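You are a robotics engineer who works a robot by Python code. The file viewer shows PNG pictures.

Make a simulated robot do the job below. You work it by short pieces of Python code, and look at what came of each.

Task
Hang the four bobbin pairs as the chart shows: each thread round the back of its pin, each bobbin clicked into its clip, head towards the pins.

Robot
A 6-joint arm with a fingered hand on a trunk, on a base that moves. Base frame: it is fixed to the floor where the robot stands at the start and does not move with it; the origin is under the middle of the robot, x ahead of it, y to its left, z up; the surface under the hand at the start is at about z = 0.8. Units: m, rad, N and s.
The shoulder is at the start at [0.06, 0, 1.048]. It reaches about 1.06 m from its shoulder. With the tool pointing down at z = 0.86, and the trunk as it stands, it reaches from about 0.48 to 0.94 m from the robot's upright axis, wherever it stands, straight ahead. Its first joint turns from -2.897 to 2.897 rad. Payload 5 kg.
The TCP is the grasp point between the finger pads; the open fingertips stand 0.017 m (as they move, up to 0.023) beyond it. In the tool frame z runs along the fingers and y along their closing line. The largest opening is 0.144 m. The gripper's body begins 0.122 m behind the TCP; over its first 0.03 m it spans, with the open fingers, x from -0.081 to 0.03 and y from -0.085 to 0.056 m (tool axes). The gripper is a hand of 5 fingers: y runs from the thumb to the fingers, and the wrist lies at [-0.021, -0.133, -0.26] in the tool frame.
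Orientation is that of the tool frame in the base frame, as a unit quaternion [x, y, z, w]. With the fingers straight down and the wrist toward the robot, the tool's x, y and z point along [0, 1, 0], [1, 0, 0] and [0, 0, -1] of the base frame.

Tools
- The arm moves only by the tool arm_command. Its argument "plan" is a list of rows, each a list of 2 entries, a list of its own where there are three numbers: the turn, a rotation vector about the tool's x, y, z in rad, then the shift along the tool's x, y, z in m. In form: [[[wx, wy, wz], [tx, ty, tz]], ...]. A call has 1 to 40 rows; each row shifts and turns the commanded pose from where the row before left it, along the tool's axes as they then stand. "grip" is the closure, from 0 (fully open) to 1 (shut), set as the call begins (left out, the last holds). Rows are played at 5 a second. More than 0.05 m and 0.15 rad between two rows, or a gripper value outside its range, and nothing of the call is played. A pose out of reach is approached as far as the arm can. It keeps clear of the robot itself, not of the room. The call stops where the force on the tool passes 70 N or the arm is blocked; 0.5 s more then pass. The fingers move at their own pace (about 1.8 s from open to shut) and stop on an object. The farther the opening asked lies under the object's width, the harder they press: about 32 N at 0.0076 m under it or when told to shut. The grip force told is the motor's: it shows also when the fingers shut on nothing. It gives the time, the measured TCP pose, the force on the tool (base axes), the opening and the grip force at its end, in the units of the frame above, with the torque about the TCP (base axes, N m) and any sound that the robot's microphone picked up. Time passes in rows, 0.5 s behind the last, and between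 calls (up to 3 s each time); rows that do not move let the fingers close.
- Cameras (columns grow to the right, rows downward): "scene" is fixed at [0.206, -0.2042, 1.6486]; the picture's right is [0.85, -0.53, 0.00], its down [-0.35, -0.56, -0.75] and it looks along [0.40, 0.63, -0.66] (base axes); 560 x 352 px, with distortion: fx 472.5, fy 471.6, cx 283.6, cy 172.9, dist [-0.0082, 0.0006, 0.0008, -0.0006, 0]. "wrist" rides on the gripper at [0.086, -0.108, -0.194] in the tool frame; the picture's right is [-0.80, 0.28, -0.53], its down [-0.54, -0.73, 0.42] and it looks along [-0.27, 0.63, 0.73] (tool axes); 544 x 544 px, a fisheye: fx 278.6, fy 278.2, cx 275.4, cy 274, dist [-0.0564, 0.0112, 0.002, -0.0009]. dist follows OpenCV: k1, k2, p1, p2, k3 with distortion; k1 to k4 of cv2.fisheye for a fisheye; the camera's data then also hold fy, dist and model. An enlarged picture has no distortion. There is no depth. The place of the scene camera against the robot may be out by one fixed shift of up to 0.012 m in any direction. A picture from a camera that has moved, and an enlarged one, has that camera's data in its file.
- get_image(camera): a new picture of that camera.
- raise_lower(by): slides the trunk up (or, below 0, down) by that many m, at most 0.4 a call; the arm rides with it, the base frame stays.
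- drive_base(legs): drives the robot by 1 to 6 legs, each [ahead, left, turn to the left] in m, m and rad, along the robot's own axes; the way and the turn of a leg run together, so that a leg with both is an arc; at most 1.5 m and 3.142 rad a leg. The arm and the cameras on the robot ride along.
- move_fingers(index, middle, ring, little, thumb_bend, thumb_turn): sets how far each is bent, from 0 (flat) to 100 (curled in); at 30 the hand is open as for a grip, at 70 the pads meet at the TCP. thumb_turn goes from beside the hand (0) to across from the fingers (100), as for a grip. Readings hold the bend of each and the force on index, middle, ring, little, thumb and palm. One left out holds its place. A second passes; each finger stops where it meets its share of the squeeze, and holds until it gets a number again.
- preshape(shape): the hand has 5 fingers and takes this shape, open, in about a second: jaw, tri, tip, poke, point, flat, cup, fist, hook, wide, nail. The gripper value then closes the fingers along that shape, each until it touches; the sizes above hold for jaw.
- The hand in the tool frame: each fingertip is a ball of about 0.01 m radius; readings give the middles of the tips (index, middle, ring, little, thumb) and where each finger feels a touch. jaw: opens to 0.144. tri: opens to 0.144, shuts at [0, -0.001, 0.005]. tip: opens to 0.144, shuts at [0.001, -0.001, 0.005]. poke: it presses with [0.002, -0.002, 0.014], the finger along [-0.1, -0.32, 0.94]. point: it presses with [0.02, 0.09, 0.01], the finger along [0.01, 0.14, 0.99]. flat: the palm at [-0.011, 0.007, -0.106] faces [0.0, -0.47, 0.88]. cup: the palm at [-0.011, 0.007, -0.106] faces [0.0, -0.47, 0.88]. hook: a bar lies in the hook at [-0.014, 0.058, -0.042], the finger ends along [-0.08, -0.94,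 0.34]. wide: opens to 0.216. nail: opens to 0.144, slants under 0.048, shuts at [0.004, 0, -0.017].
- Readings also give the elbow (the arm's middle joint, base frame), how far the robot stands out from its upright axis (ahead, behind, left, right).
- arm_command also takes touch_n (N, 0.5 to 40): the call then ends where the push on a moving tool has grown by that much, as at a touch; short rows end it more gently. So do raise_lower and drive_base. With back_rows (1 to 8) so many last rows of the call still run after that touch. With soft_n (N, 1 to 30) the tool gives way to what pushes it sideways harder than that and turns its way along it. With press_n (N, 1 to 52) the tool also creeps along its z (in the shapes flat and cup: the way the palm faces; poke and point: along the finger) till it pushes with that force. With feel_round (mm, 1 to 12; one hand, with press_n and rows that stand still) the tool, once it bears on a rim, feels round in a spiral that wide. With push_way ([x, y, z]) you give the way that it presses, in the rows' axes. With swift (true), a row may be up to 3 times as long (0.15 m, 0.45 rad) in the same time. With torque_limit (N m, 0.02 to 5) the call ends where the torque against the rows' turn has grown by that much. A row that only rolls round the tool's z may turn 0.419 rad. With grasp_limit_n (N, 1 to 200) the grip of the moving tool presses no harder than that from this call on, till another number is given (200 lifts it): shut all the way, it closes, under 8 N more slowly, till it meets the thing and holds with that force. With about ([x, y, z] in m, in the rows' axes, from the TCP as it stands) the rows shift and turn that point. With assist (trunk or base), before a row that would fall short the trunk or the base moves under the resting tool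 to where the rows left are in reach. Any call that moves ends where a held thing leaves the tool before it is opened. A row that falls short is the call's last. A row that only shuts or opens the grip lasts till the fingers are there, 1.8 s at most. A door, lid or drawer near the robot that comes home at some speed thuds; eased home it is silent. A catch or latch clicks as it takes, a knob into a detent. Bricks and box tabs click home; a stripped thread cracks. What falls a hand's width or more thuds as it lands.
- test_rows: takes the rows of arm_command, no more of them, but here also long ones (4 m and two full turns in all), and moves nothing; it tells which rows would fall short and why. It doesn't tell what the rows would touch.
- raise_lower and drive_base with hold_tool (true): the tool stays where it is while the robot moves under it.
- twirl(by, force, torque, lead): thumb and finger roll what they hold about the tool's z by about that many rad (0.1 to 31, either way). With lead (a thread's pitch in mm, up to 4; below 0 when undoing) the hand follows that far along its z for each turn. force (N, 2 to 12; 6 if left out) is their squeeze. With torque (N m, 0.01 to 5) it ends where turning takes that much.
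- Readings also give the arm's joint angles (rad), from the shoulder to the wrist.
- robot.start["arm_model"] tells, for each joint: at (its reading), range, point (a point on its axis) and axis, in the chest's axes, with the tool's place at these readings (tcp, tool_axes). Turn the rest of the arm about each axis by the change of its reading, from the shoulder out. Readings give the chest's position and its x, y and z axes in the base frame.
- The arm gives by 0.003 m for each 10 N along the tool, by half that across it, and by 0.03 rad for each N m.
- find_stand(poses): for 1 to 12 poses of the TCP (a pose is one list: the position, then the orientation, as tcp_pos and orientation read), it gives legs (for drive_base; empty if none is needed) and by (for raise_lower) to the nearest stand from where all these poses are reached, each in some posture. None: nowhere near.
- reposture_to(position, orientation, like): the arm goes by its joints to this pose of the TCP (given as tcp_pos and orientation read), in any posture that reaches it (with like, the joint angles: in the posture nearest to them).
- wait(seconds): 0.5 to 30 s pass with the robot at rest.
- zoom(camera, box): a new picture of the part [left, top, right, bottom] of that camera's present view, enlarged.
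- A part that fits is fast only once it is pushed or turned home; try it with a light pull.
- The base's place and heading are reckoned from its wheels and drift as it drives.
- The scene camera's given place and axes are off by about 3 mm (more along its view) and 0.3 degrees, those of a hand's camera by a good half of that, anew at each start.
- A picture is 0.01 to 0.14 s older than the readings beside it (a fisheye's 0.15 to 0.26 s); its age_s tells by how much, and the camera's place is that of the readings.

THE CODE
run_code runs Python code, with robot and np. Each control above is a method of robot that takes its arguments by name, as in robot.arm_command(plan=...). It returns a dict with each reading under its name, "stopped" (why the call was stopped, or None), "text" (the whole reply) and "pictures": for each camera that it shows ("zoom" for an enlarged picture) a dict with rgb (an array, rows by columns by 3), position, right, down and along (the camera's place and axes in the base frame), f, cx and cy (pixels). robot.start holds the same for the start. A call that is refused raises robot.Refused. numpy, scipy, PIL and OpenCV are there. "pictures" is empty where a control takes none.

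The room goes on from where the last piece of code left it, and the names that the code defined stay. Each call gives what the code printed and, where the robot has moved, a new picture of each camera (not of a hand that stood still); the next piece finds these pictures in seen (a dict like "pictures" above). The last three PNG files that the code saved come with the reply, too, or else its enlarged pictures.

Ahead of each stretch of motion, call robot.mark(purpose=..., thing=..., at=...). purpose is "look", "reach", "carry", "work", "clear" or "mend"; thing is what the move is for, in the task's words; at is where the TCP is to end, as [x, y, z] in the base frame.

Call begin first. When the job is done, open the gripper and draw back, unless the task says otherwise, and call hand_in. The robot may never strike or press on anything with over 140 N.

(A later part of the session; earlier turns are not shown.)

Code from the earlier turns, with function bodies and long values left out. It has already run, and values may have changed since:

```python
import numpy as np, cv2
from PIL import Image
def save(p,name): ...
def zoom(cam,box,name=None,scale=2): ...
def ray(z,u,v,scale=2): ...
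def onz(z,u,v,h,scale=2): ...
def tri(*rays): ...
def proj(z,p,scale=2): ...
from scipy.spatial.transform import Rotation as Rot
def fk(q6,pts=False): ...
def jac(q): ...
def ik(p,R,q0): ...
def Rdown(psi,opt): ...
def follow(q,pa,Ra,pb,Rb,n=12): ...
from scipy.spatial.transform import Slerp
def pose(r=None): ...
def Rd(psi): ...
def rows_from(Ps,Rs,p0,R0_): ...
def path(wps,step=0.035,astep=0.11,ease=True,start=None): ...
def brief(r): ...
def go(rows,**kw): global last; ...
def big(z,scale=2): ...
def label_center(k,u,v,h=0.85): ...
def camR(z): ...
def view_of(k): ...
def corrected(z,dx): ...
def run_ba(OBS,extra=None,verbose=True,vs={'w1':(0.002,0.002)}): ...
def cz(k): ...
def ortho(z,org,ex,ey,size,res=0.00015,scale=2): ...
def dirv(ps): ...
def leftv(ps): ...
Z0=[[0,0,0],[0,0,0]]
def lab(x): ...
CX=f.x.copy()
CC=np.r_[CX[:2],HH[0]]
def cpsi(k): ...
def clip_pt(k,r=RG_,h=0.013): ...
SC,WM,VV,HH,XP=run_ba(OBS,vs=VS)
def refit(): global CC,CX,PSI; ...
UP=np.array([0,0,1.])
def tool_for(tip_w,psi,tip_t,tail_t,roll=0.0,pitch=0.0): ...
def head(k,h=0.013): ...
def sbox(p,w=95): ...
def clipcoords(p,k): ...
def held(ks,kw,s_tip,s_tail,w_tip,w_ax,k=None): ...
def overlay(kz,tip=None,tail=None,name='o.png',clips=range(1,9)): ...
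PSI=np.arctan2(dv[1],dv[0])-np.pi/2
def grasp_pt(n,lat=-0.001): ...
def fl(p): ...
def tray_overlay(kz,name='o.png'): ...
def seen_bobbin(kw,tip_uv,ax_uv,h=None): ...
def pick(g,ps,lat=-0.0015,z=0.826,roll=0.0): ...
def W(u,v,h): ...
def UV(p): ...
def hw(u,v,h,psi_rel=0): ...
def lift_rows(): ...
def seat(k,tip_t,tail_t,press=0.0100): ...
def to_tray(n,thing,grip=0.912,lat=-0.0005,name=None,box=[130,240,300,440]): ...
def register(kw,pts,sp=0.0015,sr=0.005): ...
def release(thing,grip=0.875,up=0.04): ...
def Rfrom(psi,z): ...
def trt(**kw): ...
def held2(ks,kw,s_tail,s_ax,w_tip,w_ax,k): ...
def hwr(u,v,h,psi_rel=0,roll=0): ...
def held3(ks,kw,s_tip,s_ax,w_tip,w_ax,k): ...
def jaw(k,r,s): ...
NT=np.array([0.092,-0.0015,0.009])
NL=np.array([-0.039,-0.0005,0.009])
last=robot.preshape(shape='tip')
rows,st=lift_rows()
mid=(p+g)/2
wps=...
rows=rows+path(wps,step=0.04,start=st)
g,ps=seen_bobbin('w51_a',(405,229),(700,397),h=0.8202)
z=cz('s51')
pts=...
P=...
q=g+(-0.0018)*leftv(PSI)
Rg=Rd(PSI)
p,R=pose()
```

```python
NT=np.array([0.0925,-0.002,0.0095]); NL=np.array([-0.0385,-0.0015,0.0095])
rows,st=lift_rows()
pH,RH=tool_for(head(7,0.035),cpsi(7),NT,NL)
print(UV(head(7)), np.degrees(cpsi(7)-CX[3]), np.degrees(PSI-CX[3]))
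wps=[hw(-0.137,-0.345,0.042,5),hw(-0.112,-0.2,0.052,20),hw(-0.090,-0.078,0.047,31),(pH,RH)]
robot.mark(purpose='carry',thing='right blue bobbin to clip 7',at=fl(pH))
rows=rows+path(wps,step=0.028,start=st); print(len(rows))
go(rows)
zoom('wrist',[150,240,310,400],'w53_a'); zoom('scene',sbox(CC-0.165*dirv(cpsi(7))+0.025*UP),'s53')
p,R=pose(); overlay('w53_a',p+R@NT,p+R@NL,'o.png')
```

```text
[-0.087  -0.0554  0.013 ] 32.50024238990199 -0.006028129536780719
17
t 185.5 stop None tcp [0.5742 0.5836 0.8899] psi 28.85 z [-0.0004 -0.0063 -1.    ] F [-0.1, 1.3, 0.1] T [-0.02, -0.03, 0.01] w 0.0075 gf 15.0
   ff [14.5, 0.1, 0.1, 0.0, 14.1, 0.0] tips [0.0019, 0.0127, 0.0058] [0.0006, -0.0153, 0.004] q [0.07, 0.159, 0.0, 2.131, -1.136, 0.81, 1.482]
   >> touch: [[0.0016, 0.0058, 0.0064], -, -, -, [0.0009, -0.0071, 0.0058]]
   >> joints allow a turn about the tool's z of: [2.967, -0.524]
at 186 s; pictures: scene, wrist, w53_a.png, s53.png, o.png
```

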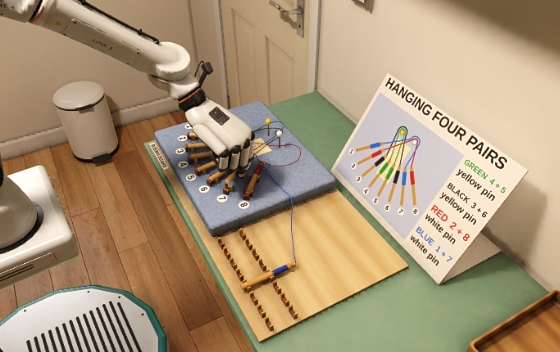

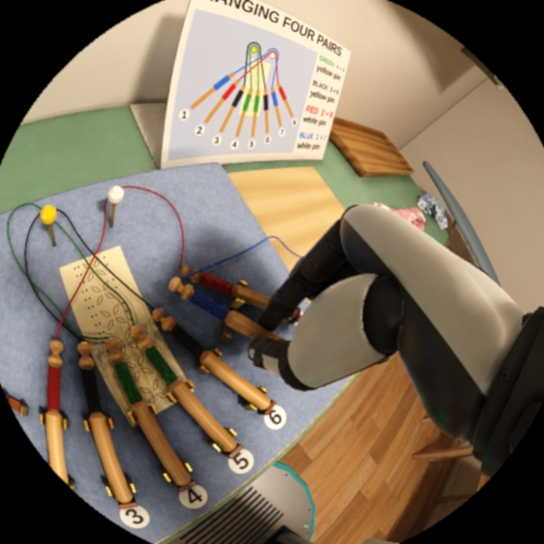

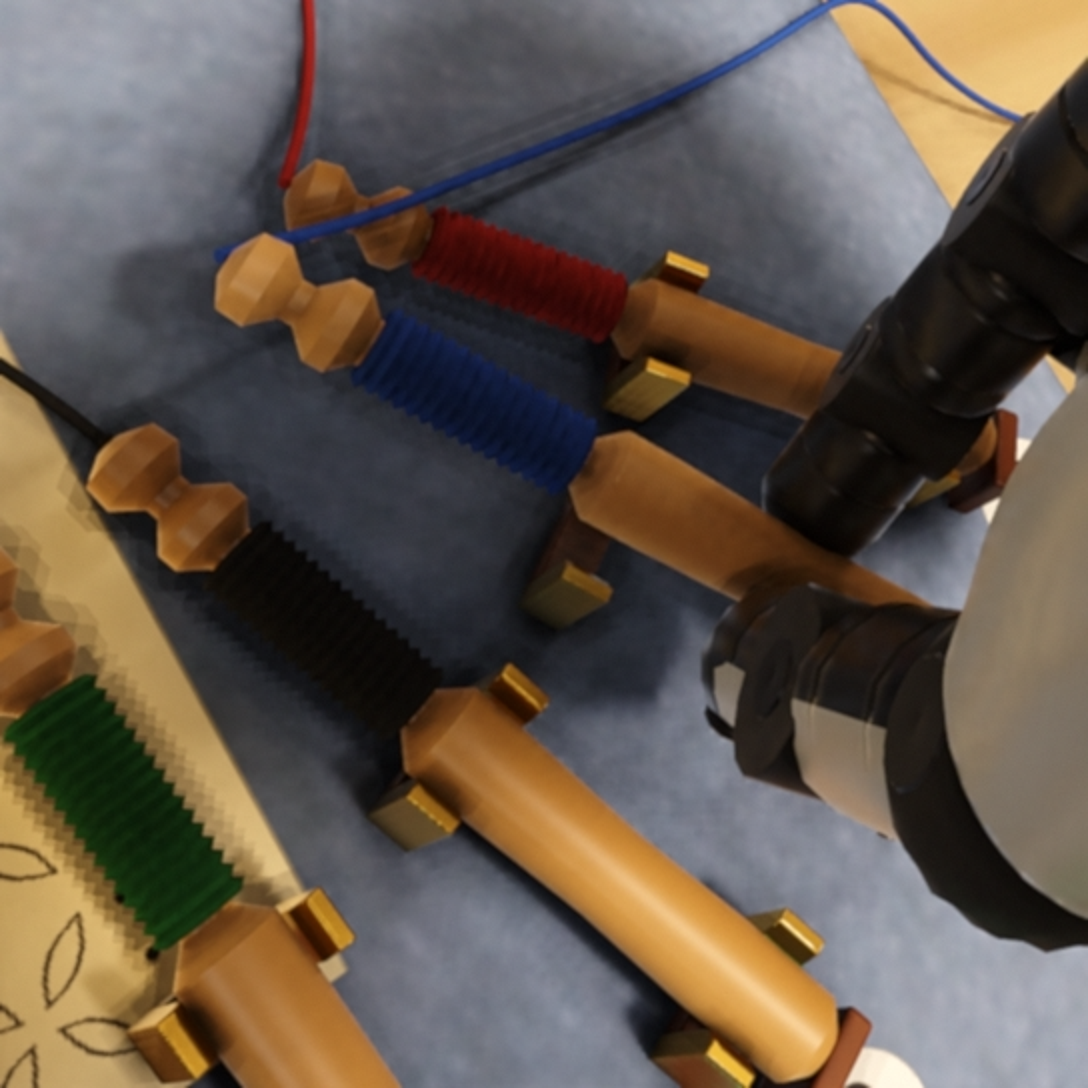

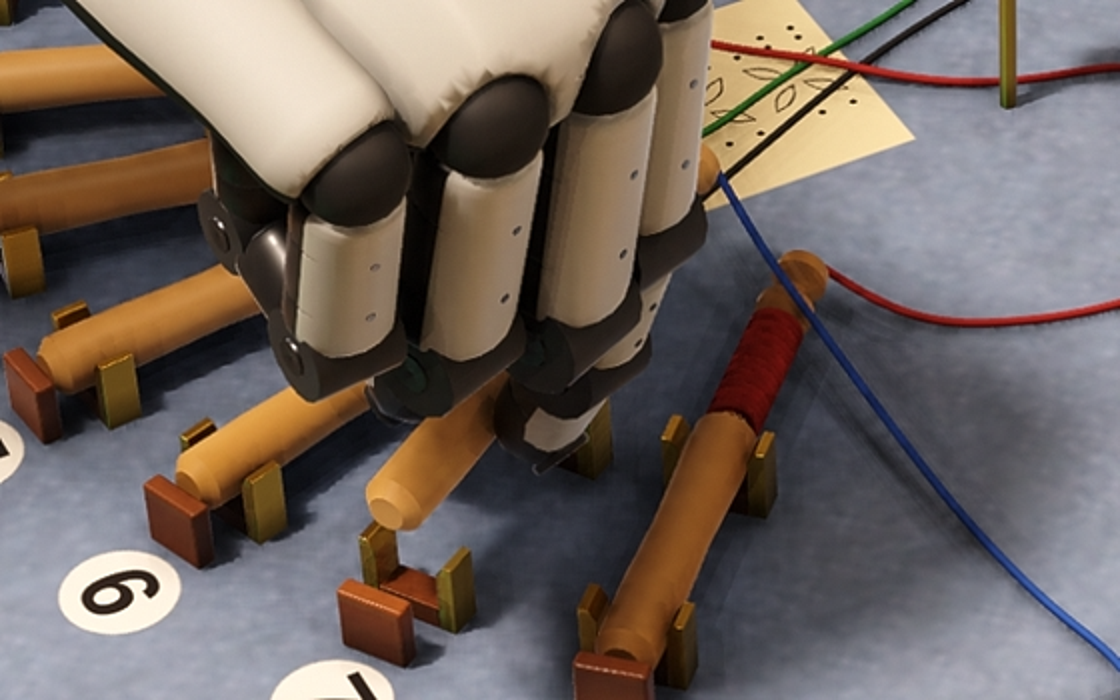

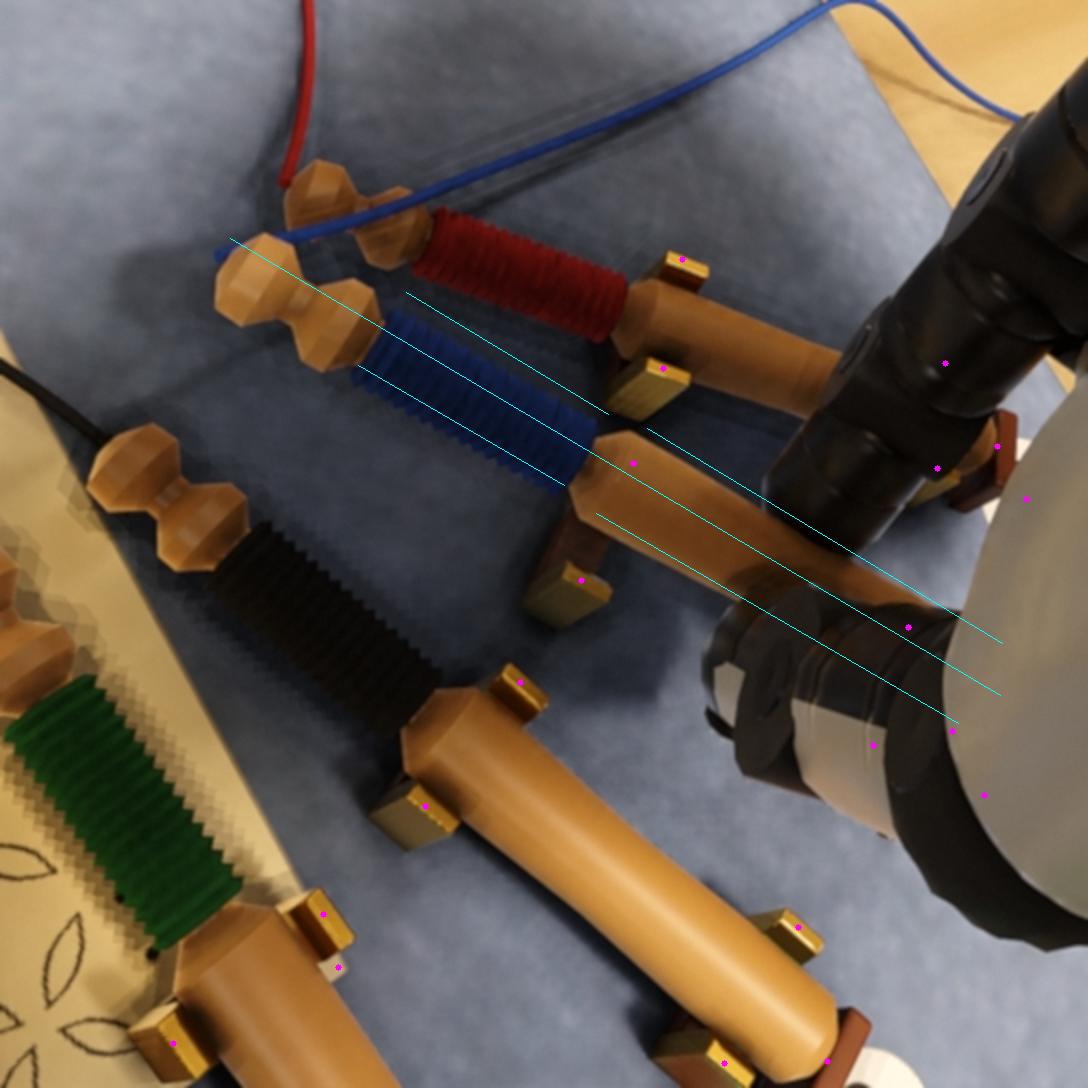

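```python
held3('s53','w53_a',(722,177),(387,513),(219,258),(700,523),7)
t,tl,tip_t,tail_t=held2('s53','w53_a',(386,514),(722,177),(219,258),(700,523),7)
overlay('w53_a',t,tl,'o.png');overlay('s53',t,tl,'o2.png')
```

```text
err 0.0009 clip: tip [ 0.1012 -0.0008  0.0275] tail [ 0.232  -0.0013  0.0346] tool [ 0.093  -0.0016  0.0155] [-0.0378 -0.0003  0.0088]
planes: tip [ 0.1018 -0.0005  0.0267] level: tip [0.102  0.0032 0.0339] tail [ 0.2327 -0.001   0.0339] len 0.1311 0.1308
tool [ 0.0922 -0.0044  0.0113] [-0.0385 -0.0005  0.0096]
at 186 s; pictures: o.png, o2.png
```

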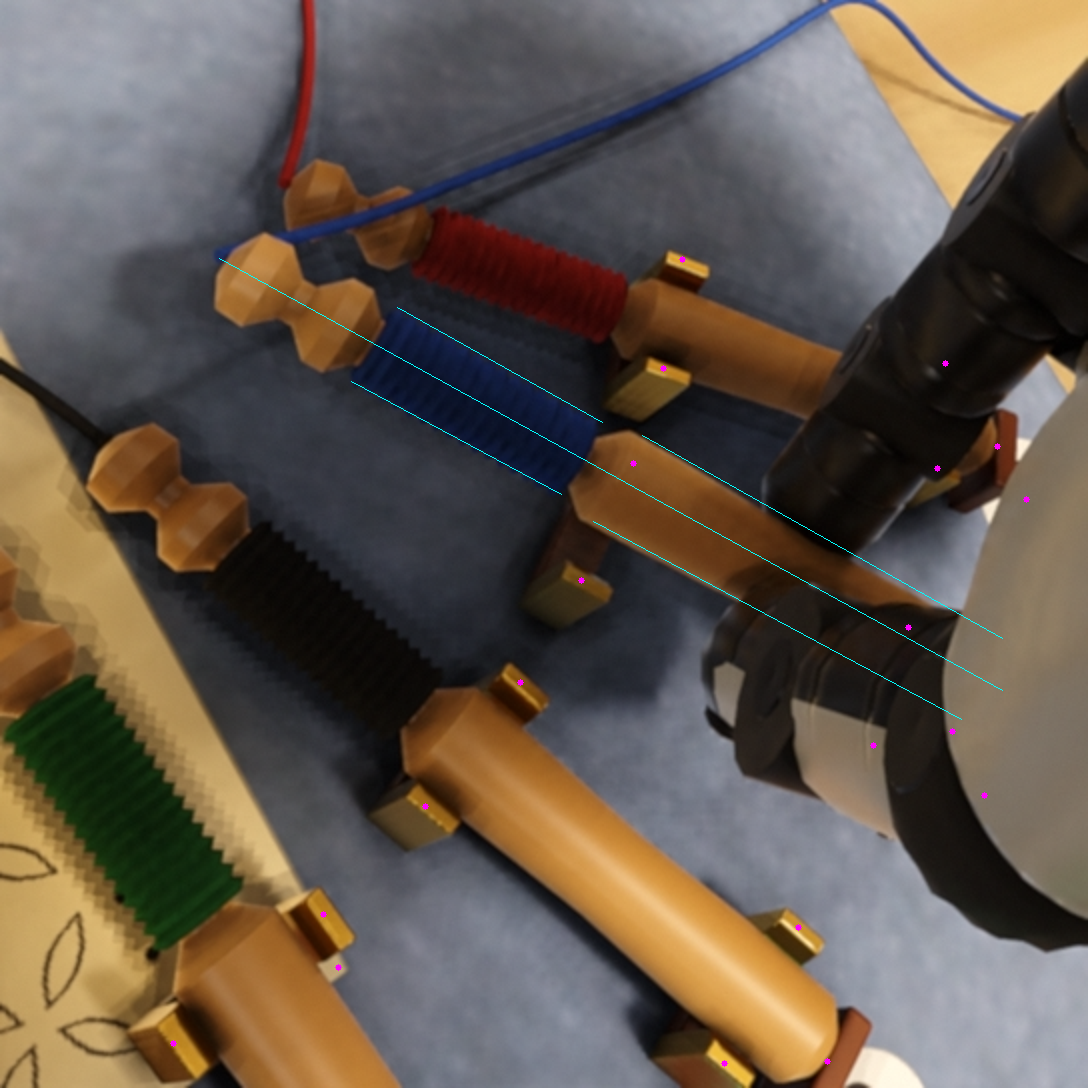

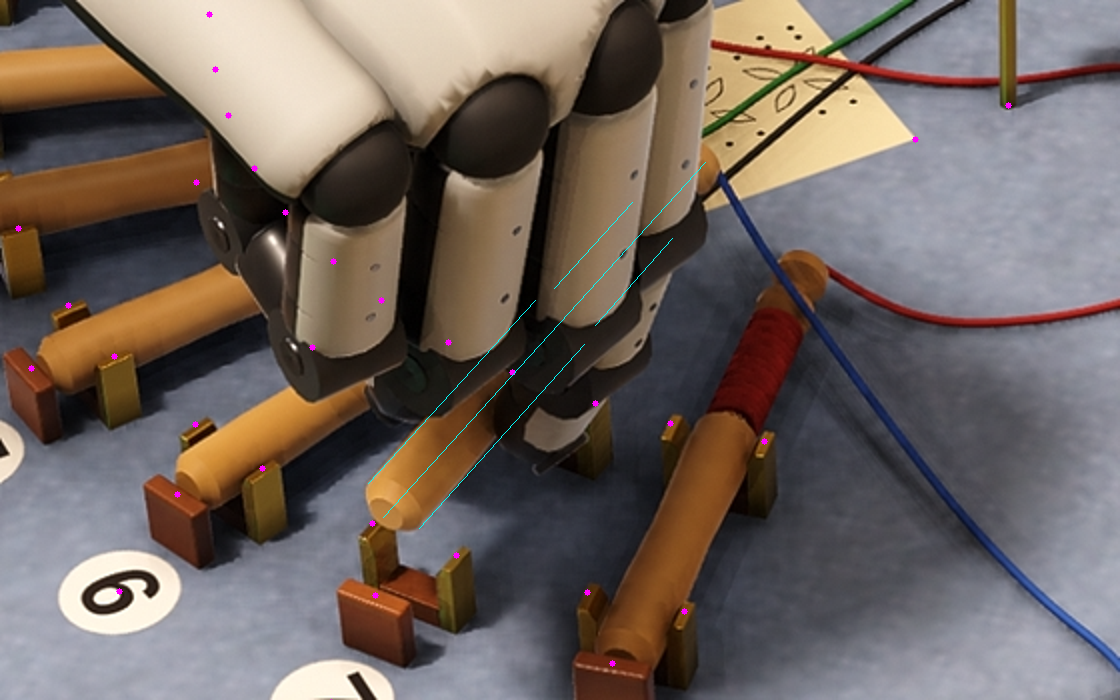

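```python
for st_ in [(708,152),(712,159),(716,166)]:
    held3('s53','w53_a',st_,(386,514),(219,258),(700,524),7)
im=big(cz('s53'))[110:230,650:770]; Image.fromarray(im).resize((840,840),Image.BICUBIC).save('c.png')
```

```text
err 0.0008 clip: tip [0.1014 0.0023 0.0335] tail [ 0.2323 -0.0011  0.0345] tool [ 0.0928 -0.0047  0.0095] [-0.0382 -0.0005  0.009 ]
err 0.0009 clip: tip [0.1013 0.0015 0.0319] tail [ 0.2323 -0.0011  0.0345] tool [ 0.0928 -0.0038  0.0111] [-0.0381 -0.0004  0.009 ]
err 0.0009 clip: tip [0.1013 0.0006 0.0302] tail [ 0.2322 -0.0012  0.0345] tool [ 0.0929 -0.0029  0.0128] [-0.038  -0.0004  0.009 ]
at 186 s; pictures: c.png
```

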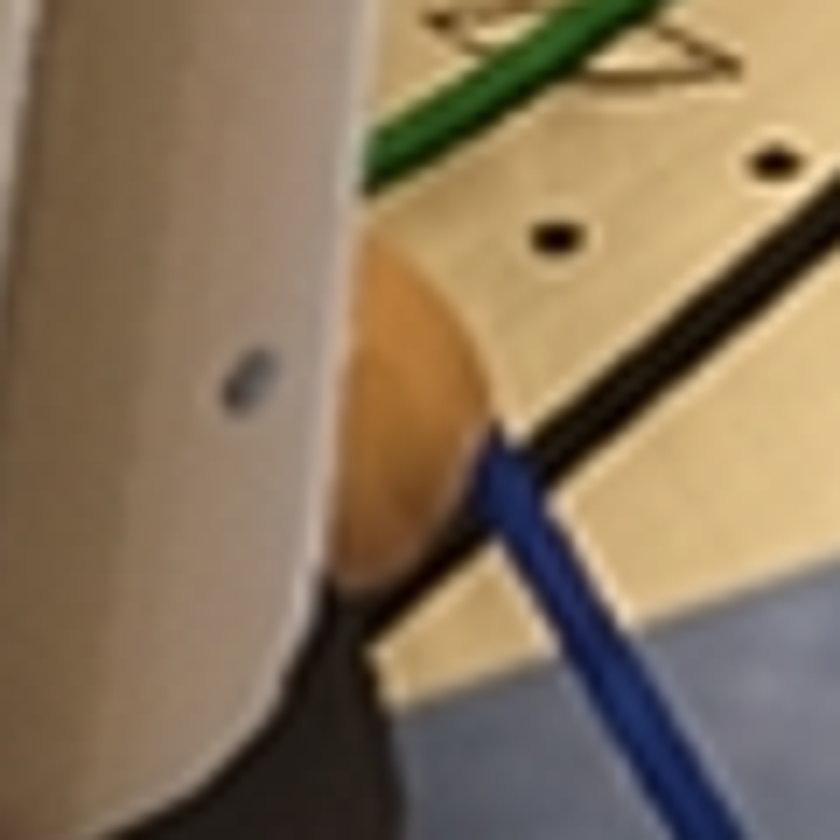

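```python
tip_t=np.array([0.0925,-0.0044,0.0098]); tail_t=np.array([-0.0384,-0.0005,0.0093])
pB,RB=tool_for(head(7,0.010),cpsi(7),tip_t,tail_t)
robot.mark(purpose='work',thing='right blue bobbin, click into clip 7',at=fl(pB))
seat(7,tip_t,tail_t,press=0.0095)
zoom('wrist',[150,240,310,400],'w54_a'); zoom('scene',sbox(CC-0.165*dirv(cpsi(7))+0.025*UP),'s54')
overlay('w54_a',head(7),head(7)-0.131*dirv(cpsi(7)),'o.png'); overlay('s54',head(7),head(7)-0.131*dirv(cpsi(7)),'o2.png'); print(pB)
```

```text
t 187.7 stop None tcp [0.5717 0.584  0.8687] psi 27.77 z [ 0.0092  0.0043 -0.9999] F [-1.6, -1.6, 11.3] T [0.01, 0.01, -0.02] w 0.0082 gf 15.0
   ff [17.5, 0.0, 0.0, 0.0, 17.0, 0.0] tips [0.0019, 0.0127, 0.0058] [0.0013, -0.015, 0.0025] q [0.073, 0.194, 0.0, 2.149, -1.175, 0.773, 1.574]
   >> touch: [[0.0022, 0.0068, 0.0068], -, -, -, [0.0003, -0.007, 0.006]]
   >> joints allow a turn about the tool's z of: [2.967, -0.524]
   >> heard: snap
[0.5728 0.5829 0.866 ]
at 188 s; pictures: scene, wrist, s54.png, o.png, o2.png
```

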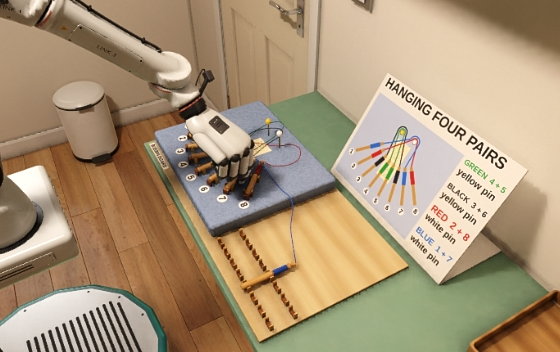

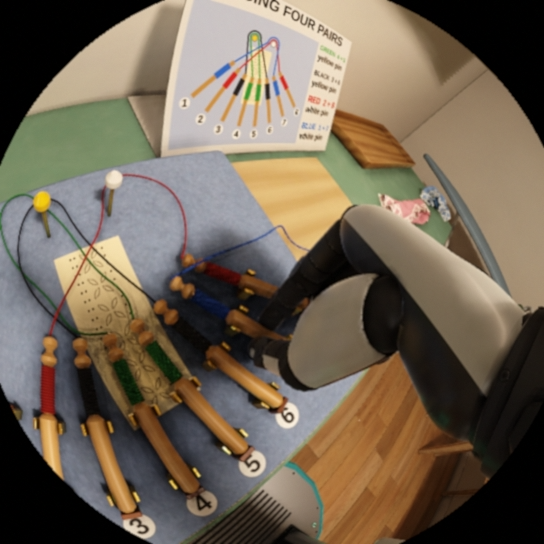

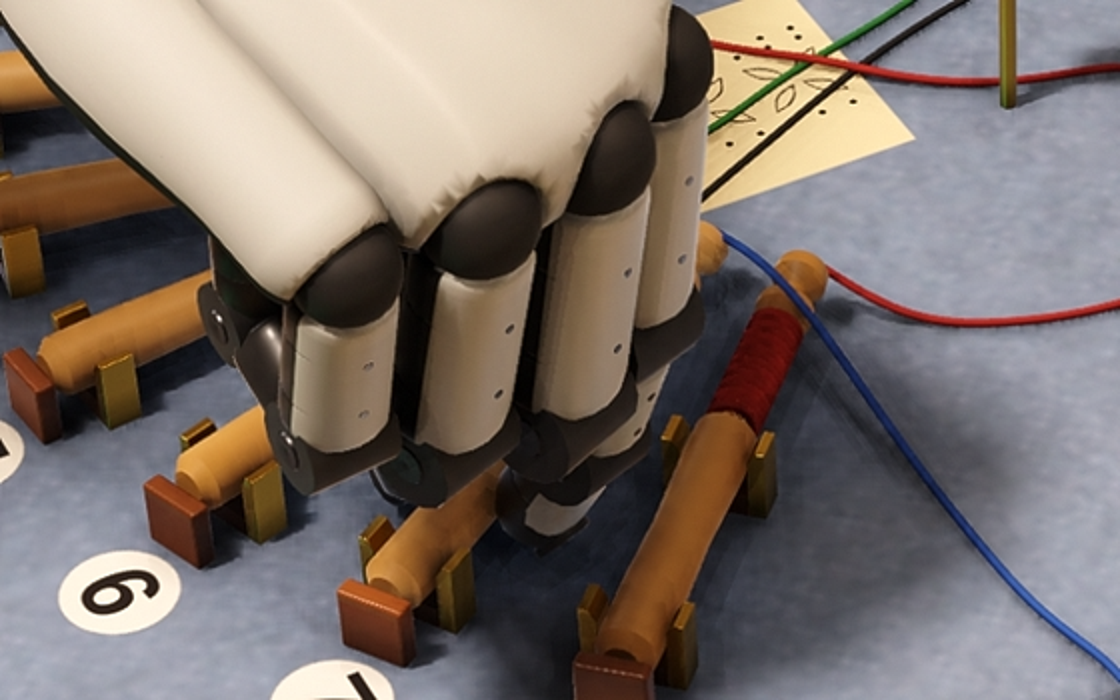

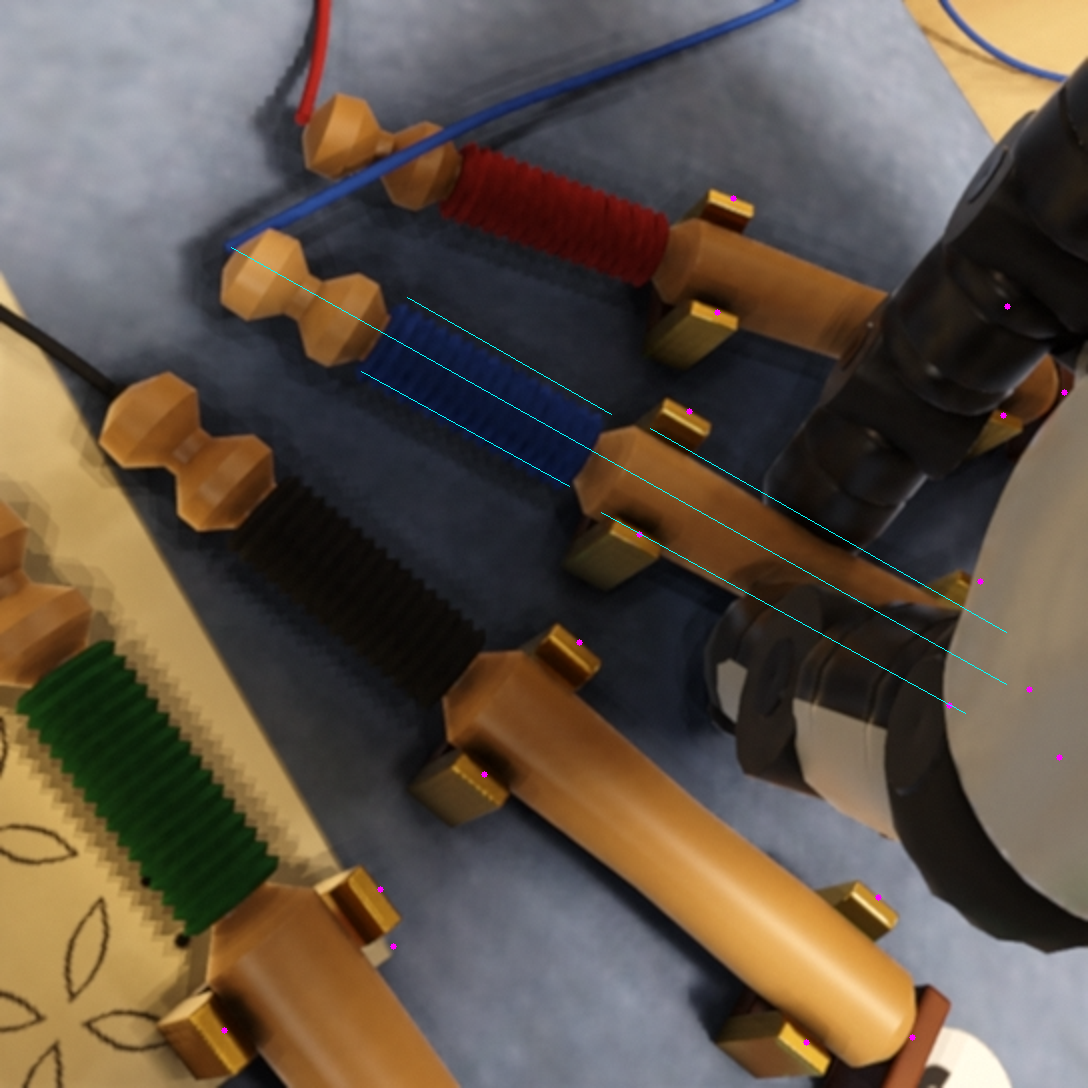

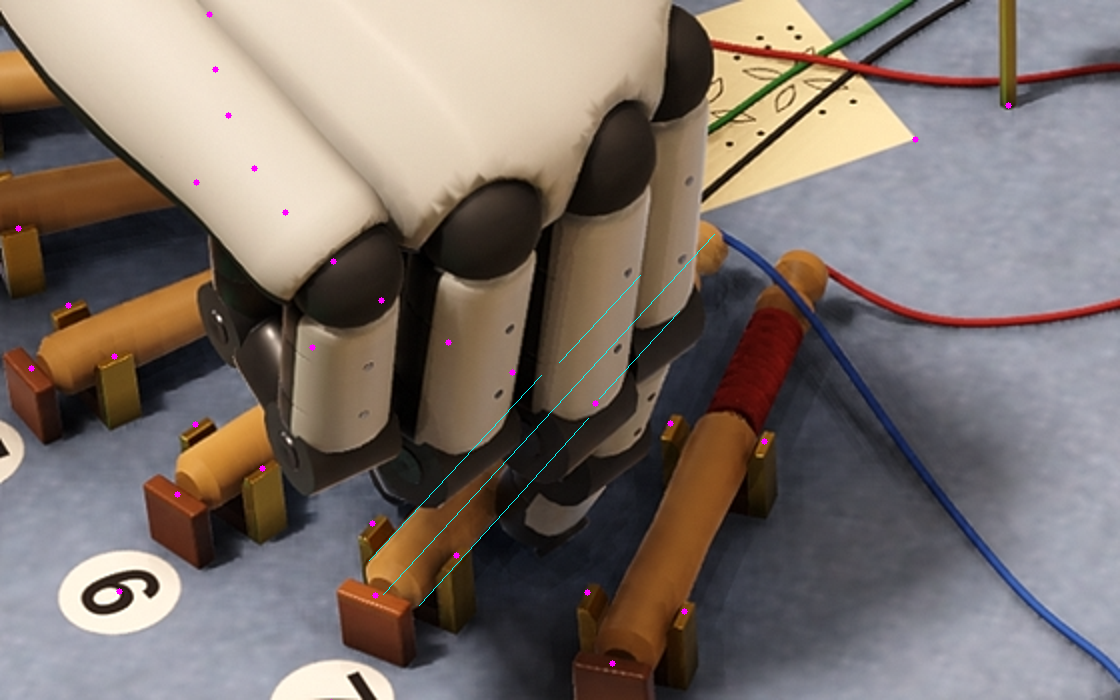

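```python
release('right blue bobbin',grip=0.875,up=0.04)
if 'pop' not in last['text']:
    to_tray('blue1','left blue bobbin',grip=0.905,lat=-0.0005,name='w55_a')
    zoom('scene',[200,200,380,330],'s55')
else:
    zoom('scene',[200,90,330,210],'s55')
```

```text
t 189.5 stop None tcp [0.5706 0.5844 0.9036] psi 27.77 z [ 0.0039  0.001  -1.    ] F [0.3, 0.7, 0.4] T [0.02, 0.01, 0.0] w 0.0174 gf 0.1
   ff [0.0, 0.0, 0.0, 0.0, 0.1, 0.1] tips [0.001, 0.0189, 0.0061] [0.0006, -0.0205, 0.0038] q [0.07, 0.131, 0.0, 2.128, -1.107, 0.838, 1.447]
   >> joints allow a turn about the tool's z of: [2.967, -0.524]
t 192.0 stop None tcp [0.4832 0.3161 0.8526] psi -3.55 z [-0.002   0.0001 -1.    ] F [0.3, 0.1, 0.2] T [-0.03, -0.02, 0.0] w 0.0136 gf 0.0
   ff [0.0, 0.0, 0.0, 0.1, 0.0, 0.0] tips [0.0012, 0.0167, 0.0066] [0.0, -0.0181, 0.0031] q [0.588, 0.358, 0.0, 1.962, -1.152, 0.817, 1.543]
   >> joints allow a turn about the tool's z of: [2.967, -0.524]
at 192 s; pictures: scene, wrist, w55_a.png, s55.png
```

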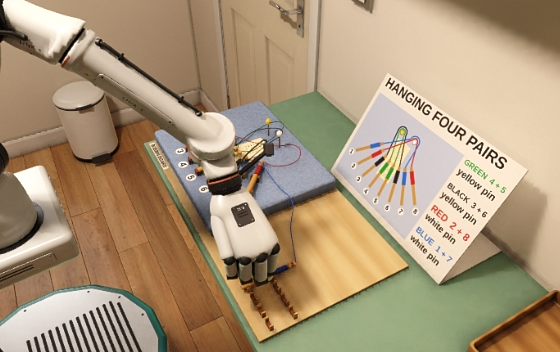

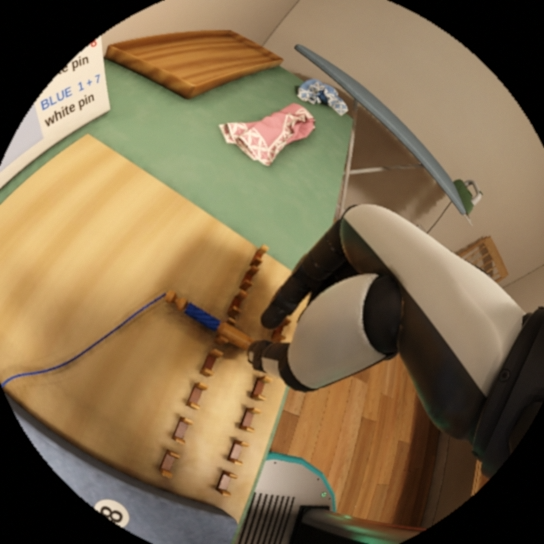

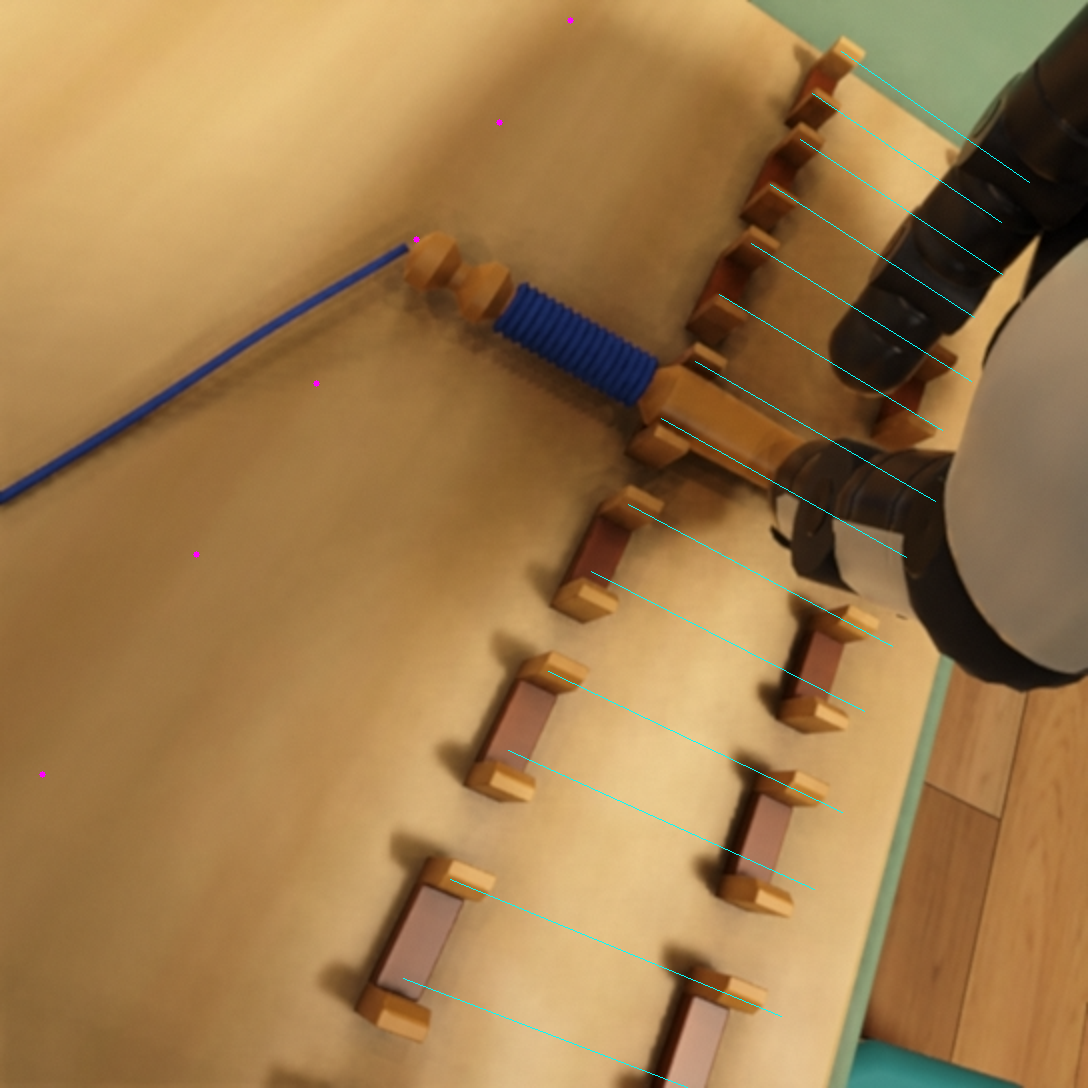

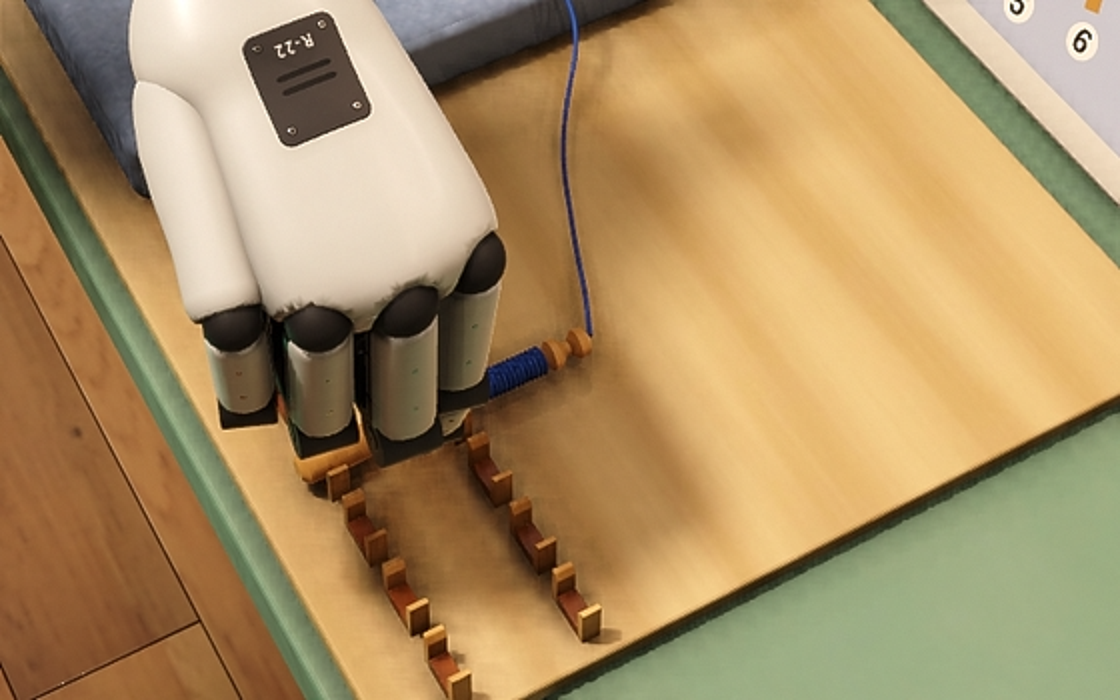

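```python
g,ps=seen_bobbin('w55_a',(407,248),(700,412),h=0.8202)
print(tri(ray(cz('s55'),591,337),ray(cz('w55_a'),407,248)))
q=g+(-0.0013)*leftv(PSI); q[2]=0.8282; Rg=Rd(PSI)
go(path([(q+0.014*UP,Rg),(q,Rg)],step=0.005),touch_n=8)
go([Z0,Z0],grip=1.0,grasp_limit_n=15)
zoom('wrist',[150,240,310,400],'w56_a')
p,R=pose(); overlay('w56_a',p+R@NT,p+R@NL,'o.png',clips=[])
```

```text
tip [0.5753 0.317  0.8202] psi -2.74 grasp [0.4829 0.3215 0.8202] in tool [-0.0006 -0.0053  0.0324]
(array([0.5751, 0.3162, 0.8182]), [0.0001941181085553315, 0.0001941181085552226])
t 194.1 stop None tcp [0.4831 0.3227 0.8277] psi -3.55 z [-0.002   0.0001 -1.    ] F [0.0, -0.1, -0.1] T [-0.01, -0.01, -0.01] w 0.0135 gf 0.2
   ff [0.5, 0.1, 0.0, 0.1, 0.0, 0.0] tips [0.0012, 0.0167, 0.0066] [0.0, -0.0181, 0.0031] q [0.579, 0.394, 0.0, 1.984, -1.203, 0.784, 1.635]
   >> touch: [[0.0015, 0.0086, 0.0056], -, -, -, -]
   >> joints allow a turn about the tool's z of: [2.967, -0.698]
t 195.4 stop None tcp [0.4829 0.3228 0.8276] psi -3.55 z [-0.002   0.0001 -1.    ] F [-0.3, 0.0, 0.1] T [0.01, 0.0, 0.03] w 0.0114 gf 15.5
   ff [13.6, 0.0, 0.1, 0.0, 13.6, 0.0] tips [0.0014, 0.0149, 0.0048] [0.0002, -0.0134, 0.0041] q [0.579, 0.394, 0.0, 1.984, -1.203, 0.784, 1.635]
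   >> mean force: [0.04, -0.11, -0.04]
   >> touch: [[0.0005, 0.0075, 0.005], -, -, -, [0.0015, -0.0061, 0.0049]]
   >> joints allow a turn about the tool's z of: [2.967, -0.698]
at 195 s; pictures: scene, wrist, w56_a.png, o.png
```

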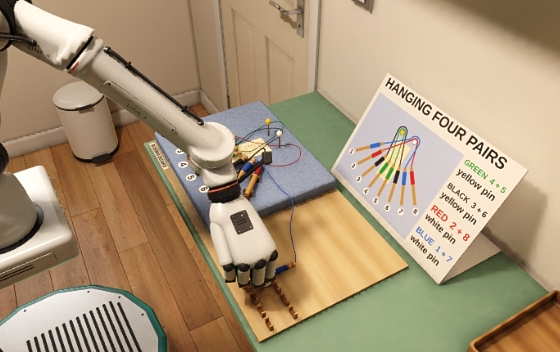

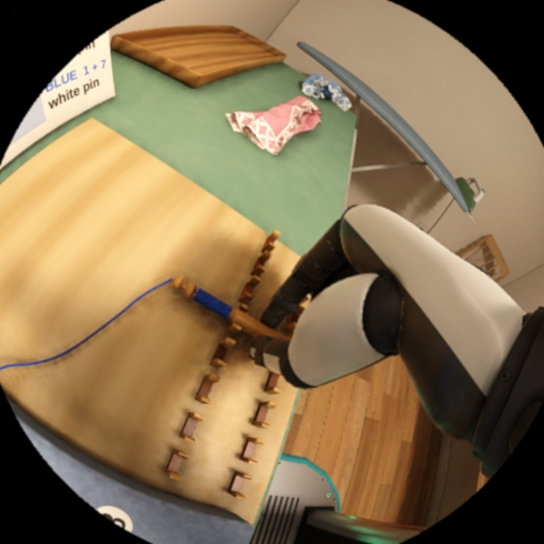

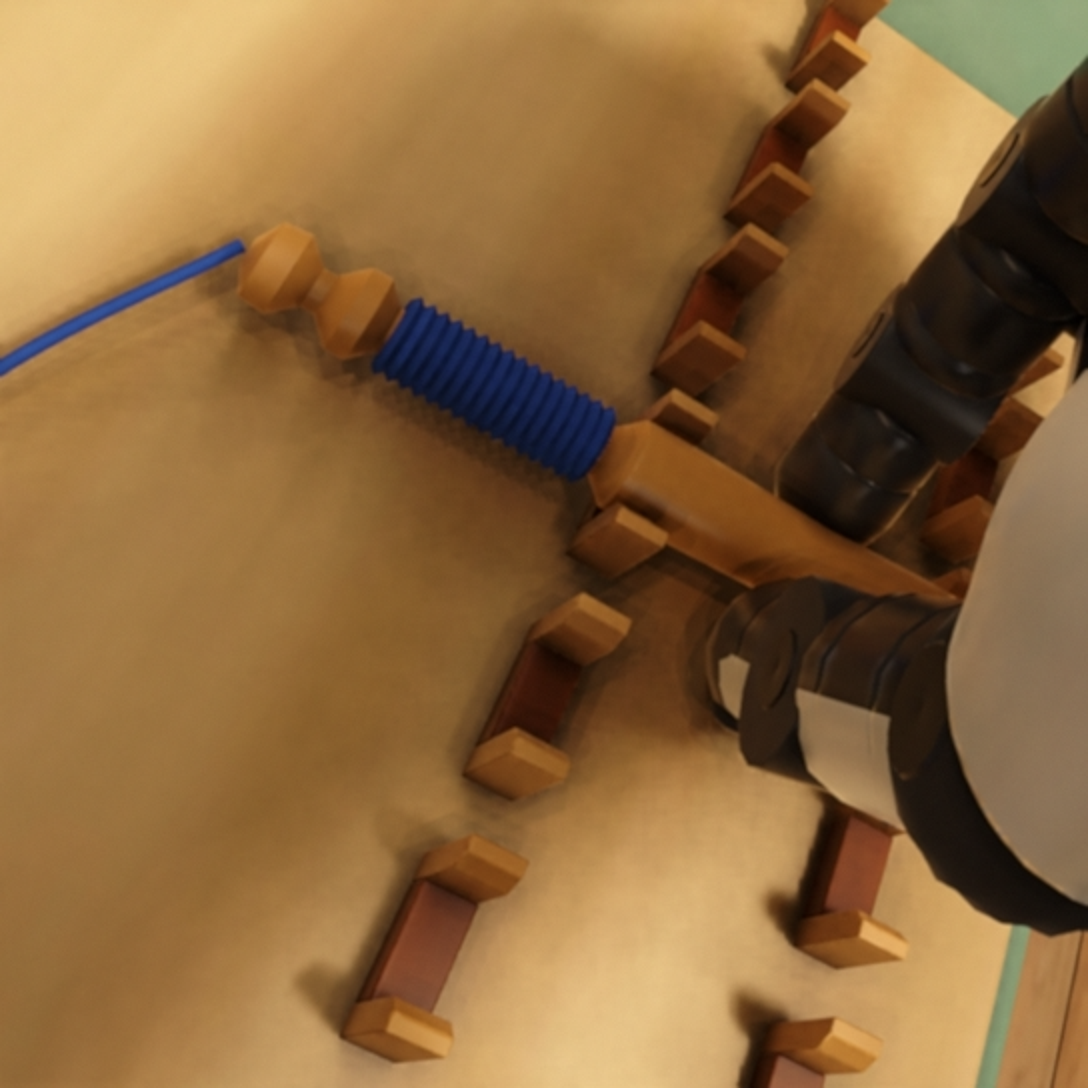

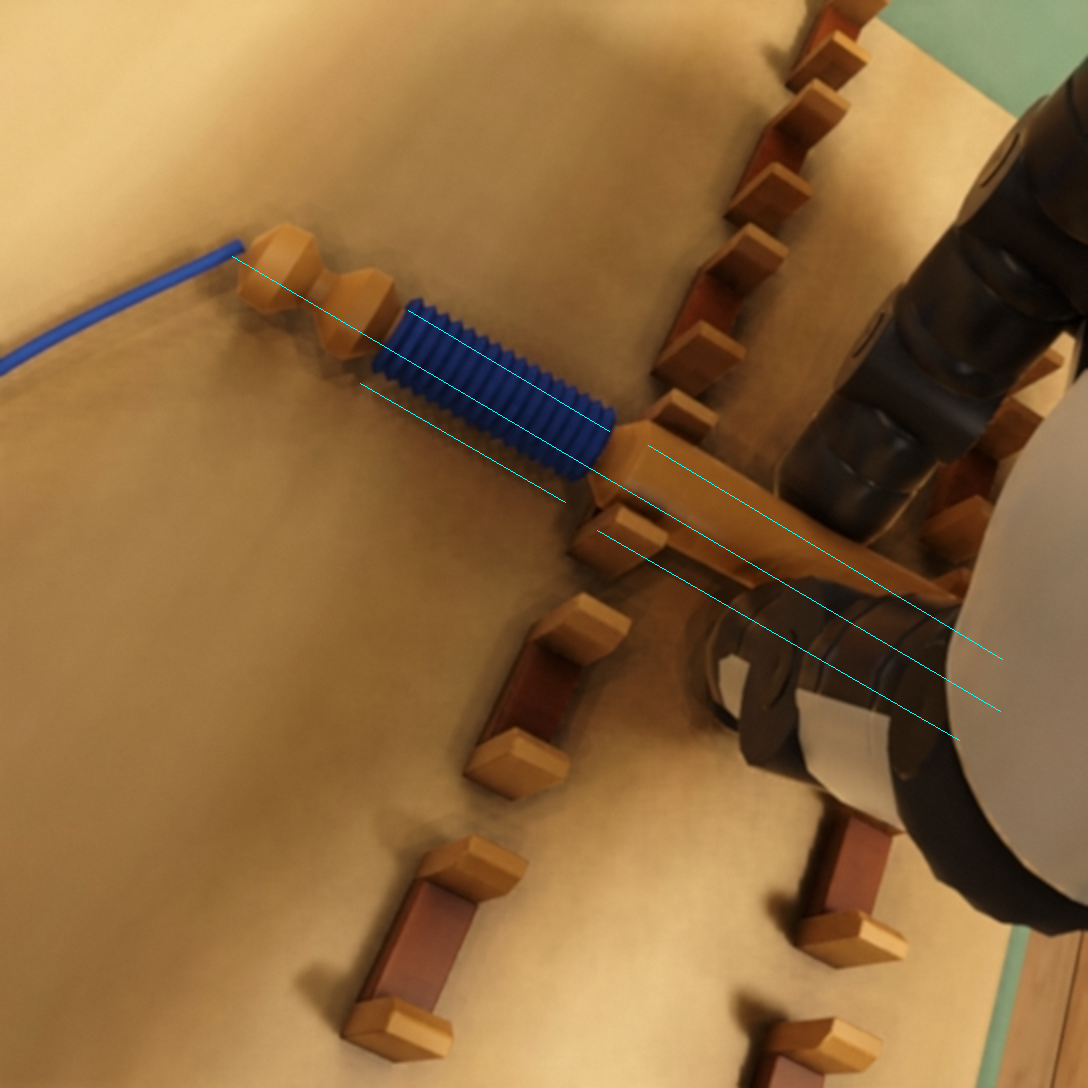

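```python
NT=np.array([0.092,0.0005,0.008]); NL=np.array([-0.039,0.0005,0.008])
rows,st=lift_rows()
pts=[(-0.132,-0.335,0.07,0),(-0.075,-0.215,0.205,0),(-0.005,-0.10,0.295,0)]
for u,v,h,_ in pts: print(np.linalg.norm(W(u,v,h)-head(7)))
wps=[hw(*x) for x in pts]
rows=rows+path(wps,step=0.027,start=st); print(len(rows))
print(robot.test_rows(plan=rows)['text'][:400])
robot.mark(purpose='carry',thing='left blue bobbin, thread round the back of the white pin',at=fl(wps[-1][0]))
go(rows)
zoom('scene',[200,20,380,230],'s57'); zoom('wrist',[90,220,330,460],'w57_a')
```

```text
0.288888585150318
0.24996066636151434
0.2970351566184569
21
every row is in reach
fingertips at the last pose, as now bent (base frame): [[0.637, 0.57, 1.146], [0.624, 0.591, 1.228], [0.601, 0.596, 1.24], [0.585, 0.598, 1.248], [0.637, 0.599, 1.147]]
t 201.0 stop None tcp [0.6351 0.5859 1.1511] psi -3.09 z [ 0.0022  0.0059 -1.    ] F [0.4, -0.1, -0.2] T [0.05, -0.01, -0.04] w 0.0113 gf 15.1
   ff [13.5, 0.0, 0.0, 0.0, 13.3, 0.0] tips [0.0014, 0.0149, 0.0048] [0.0011, -0.0146, 0.0039] q [0.009, 0.318, 0.0, 1.244, -1.283, 1.962, 0.969]
   >> touch: [[0.0009, 0.0083, 0.0048], -, -, -, [0.001, -0.0052, 0.0048]]
   >> joints allow a turn about the tool's z of: [0.524, -3.142]
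at 201 s; pictures: scene, wrist, s57.png, w57_a.png
```

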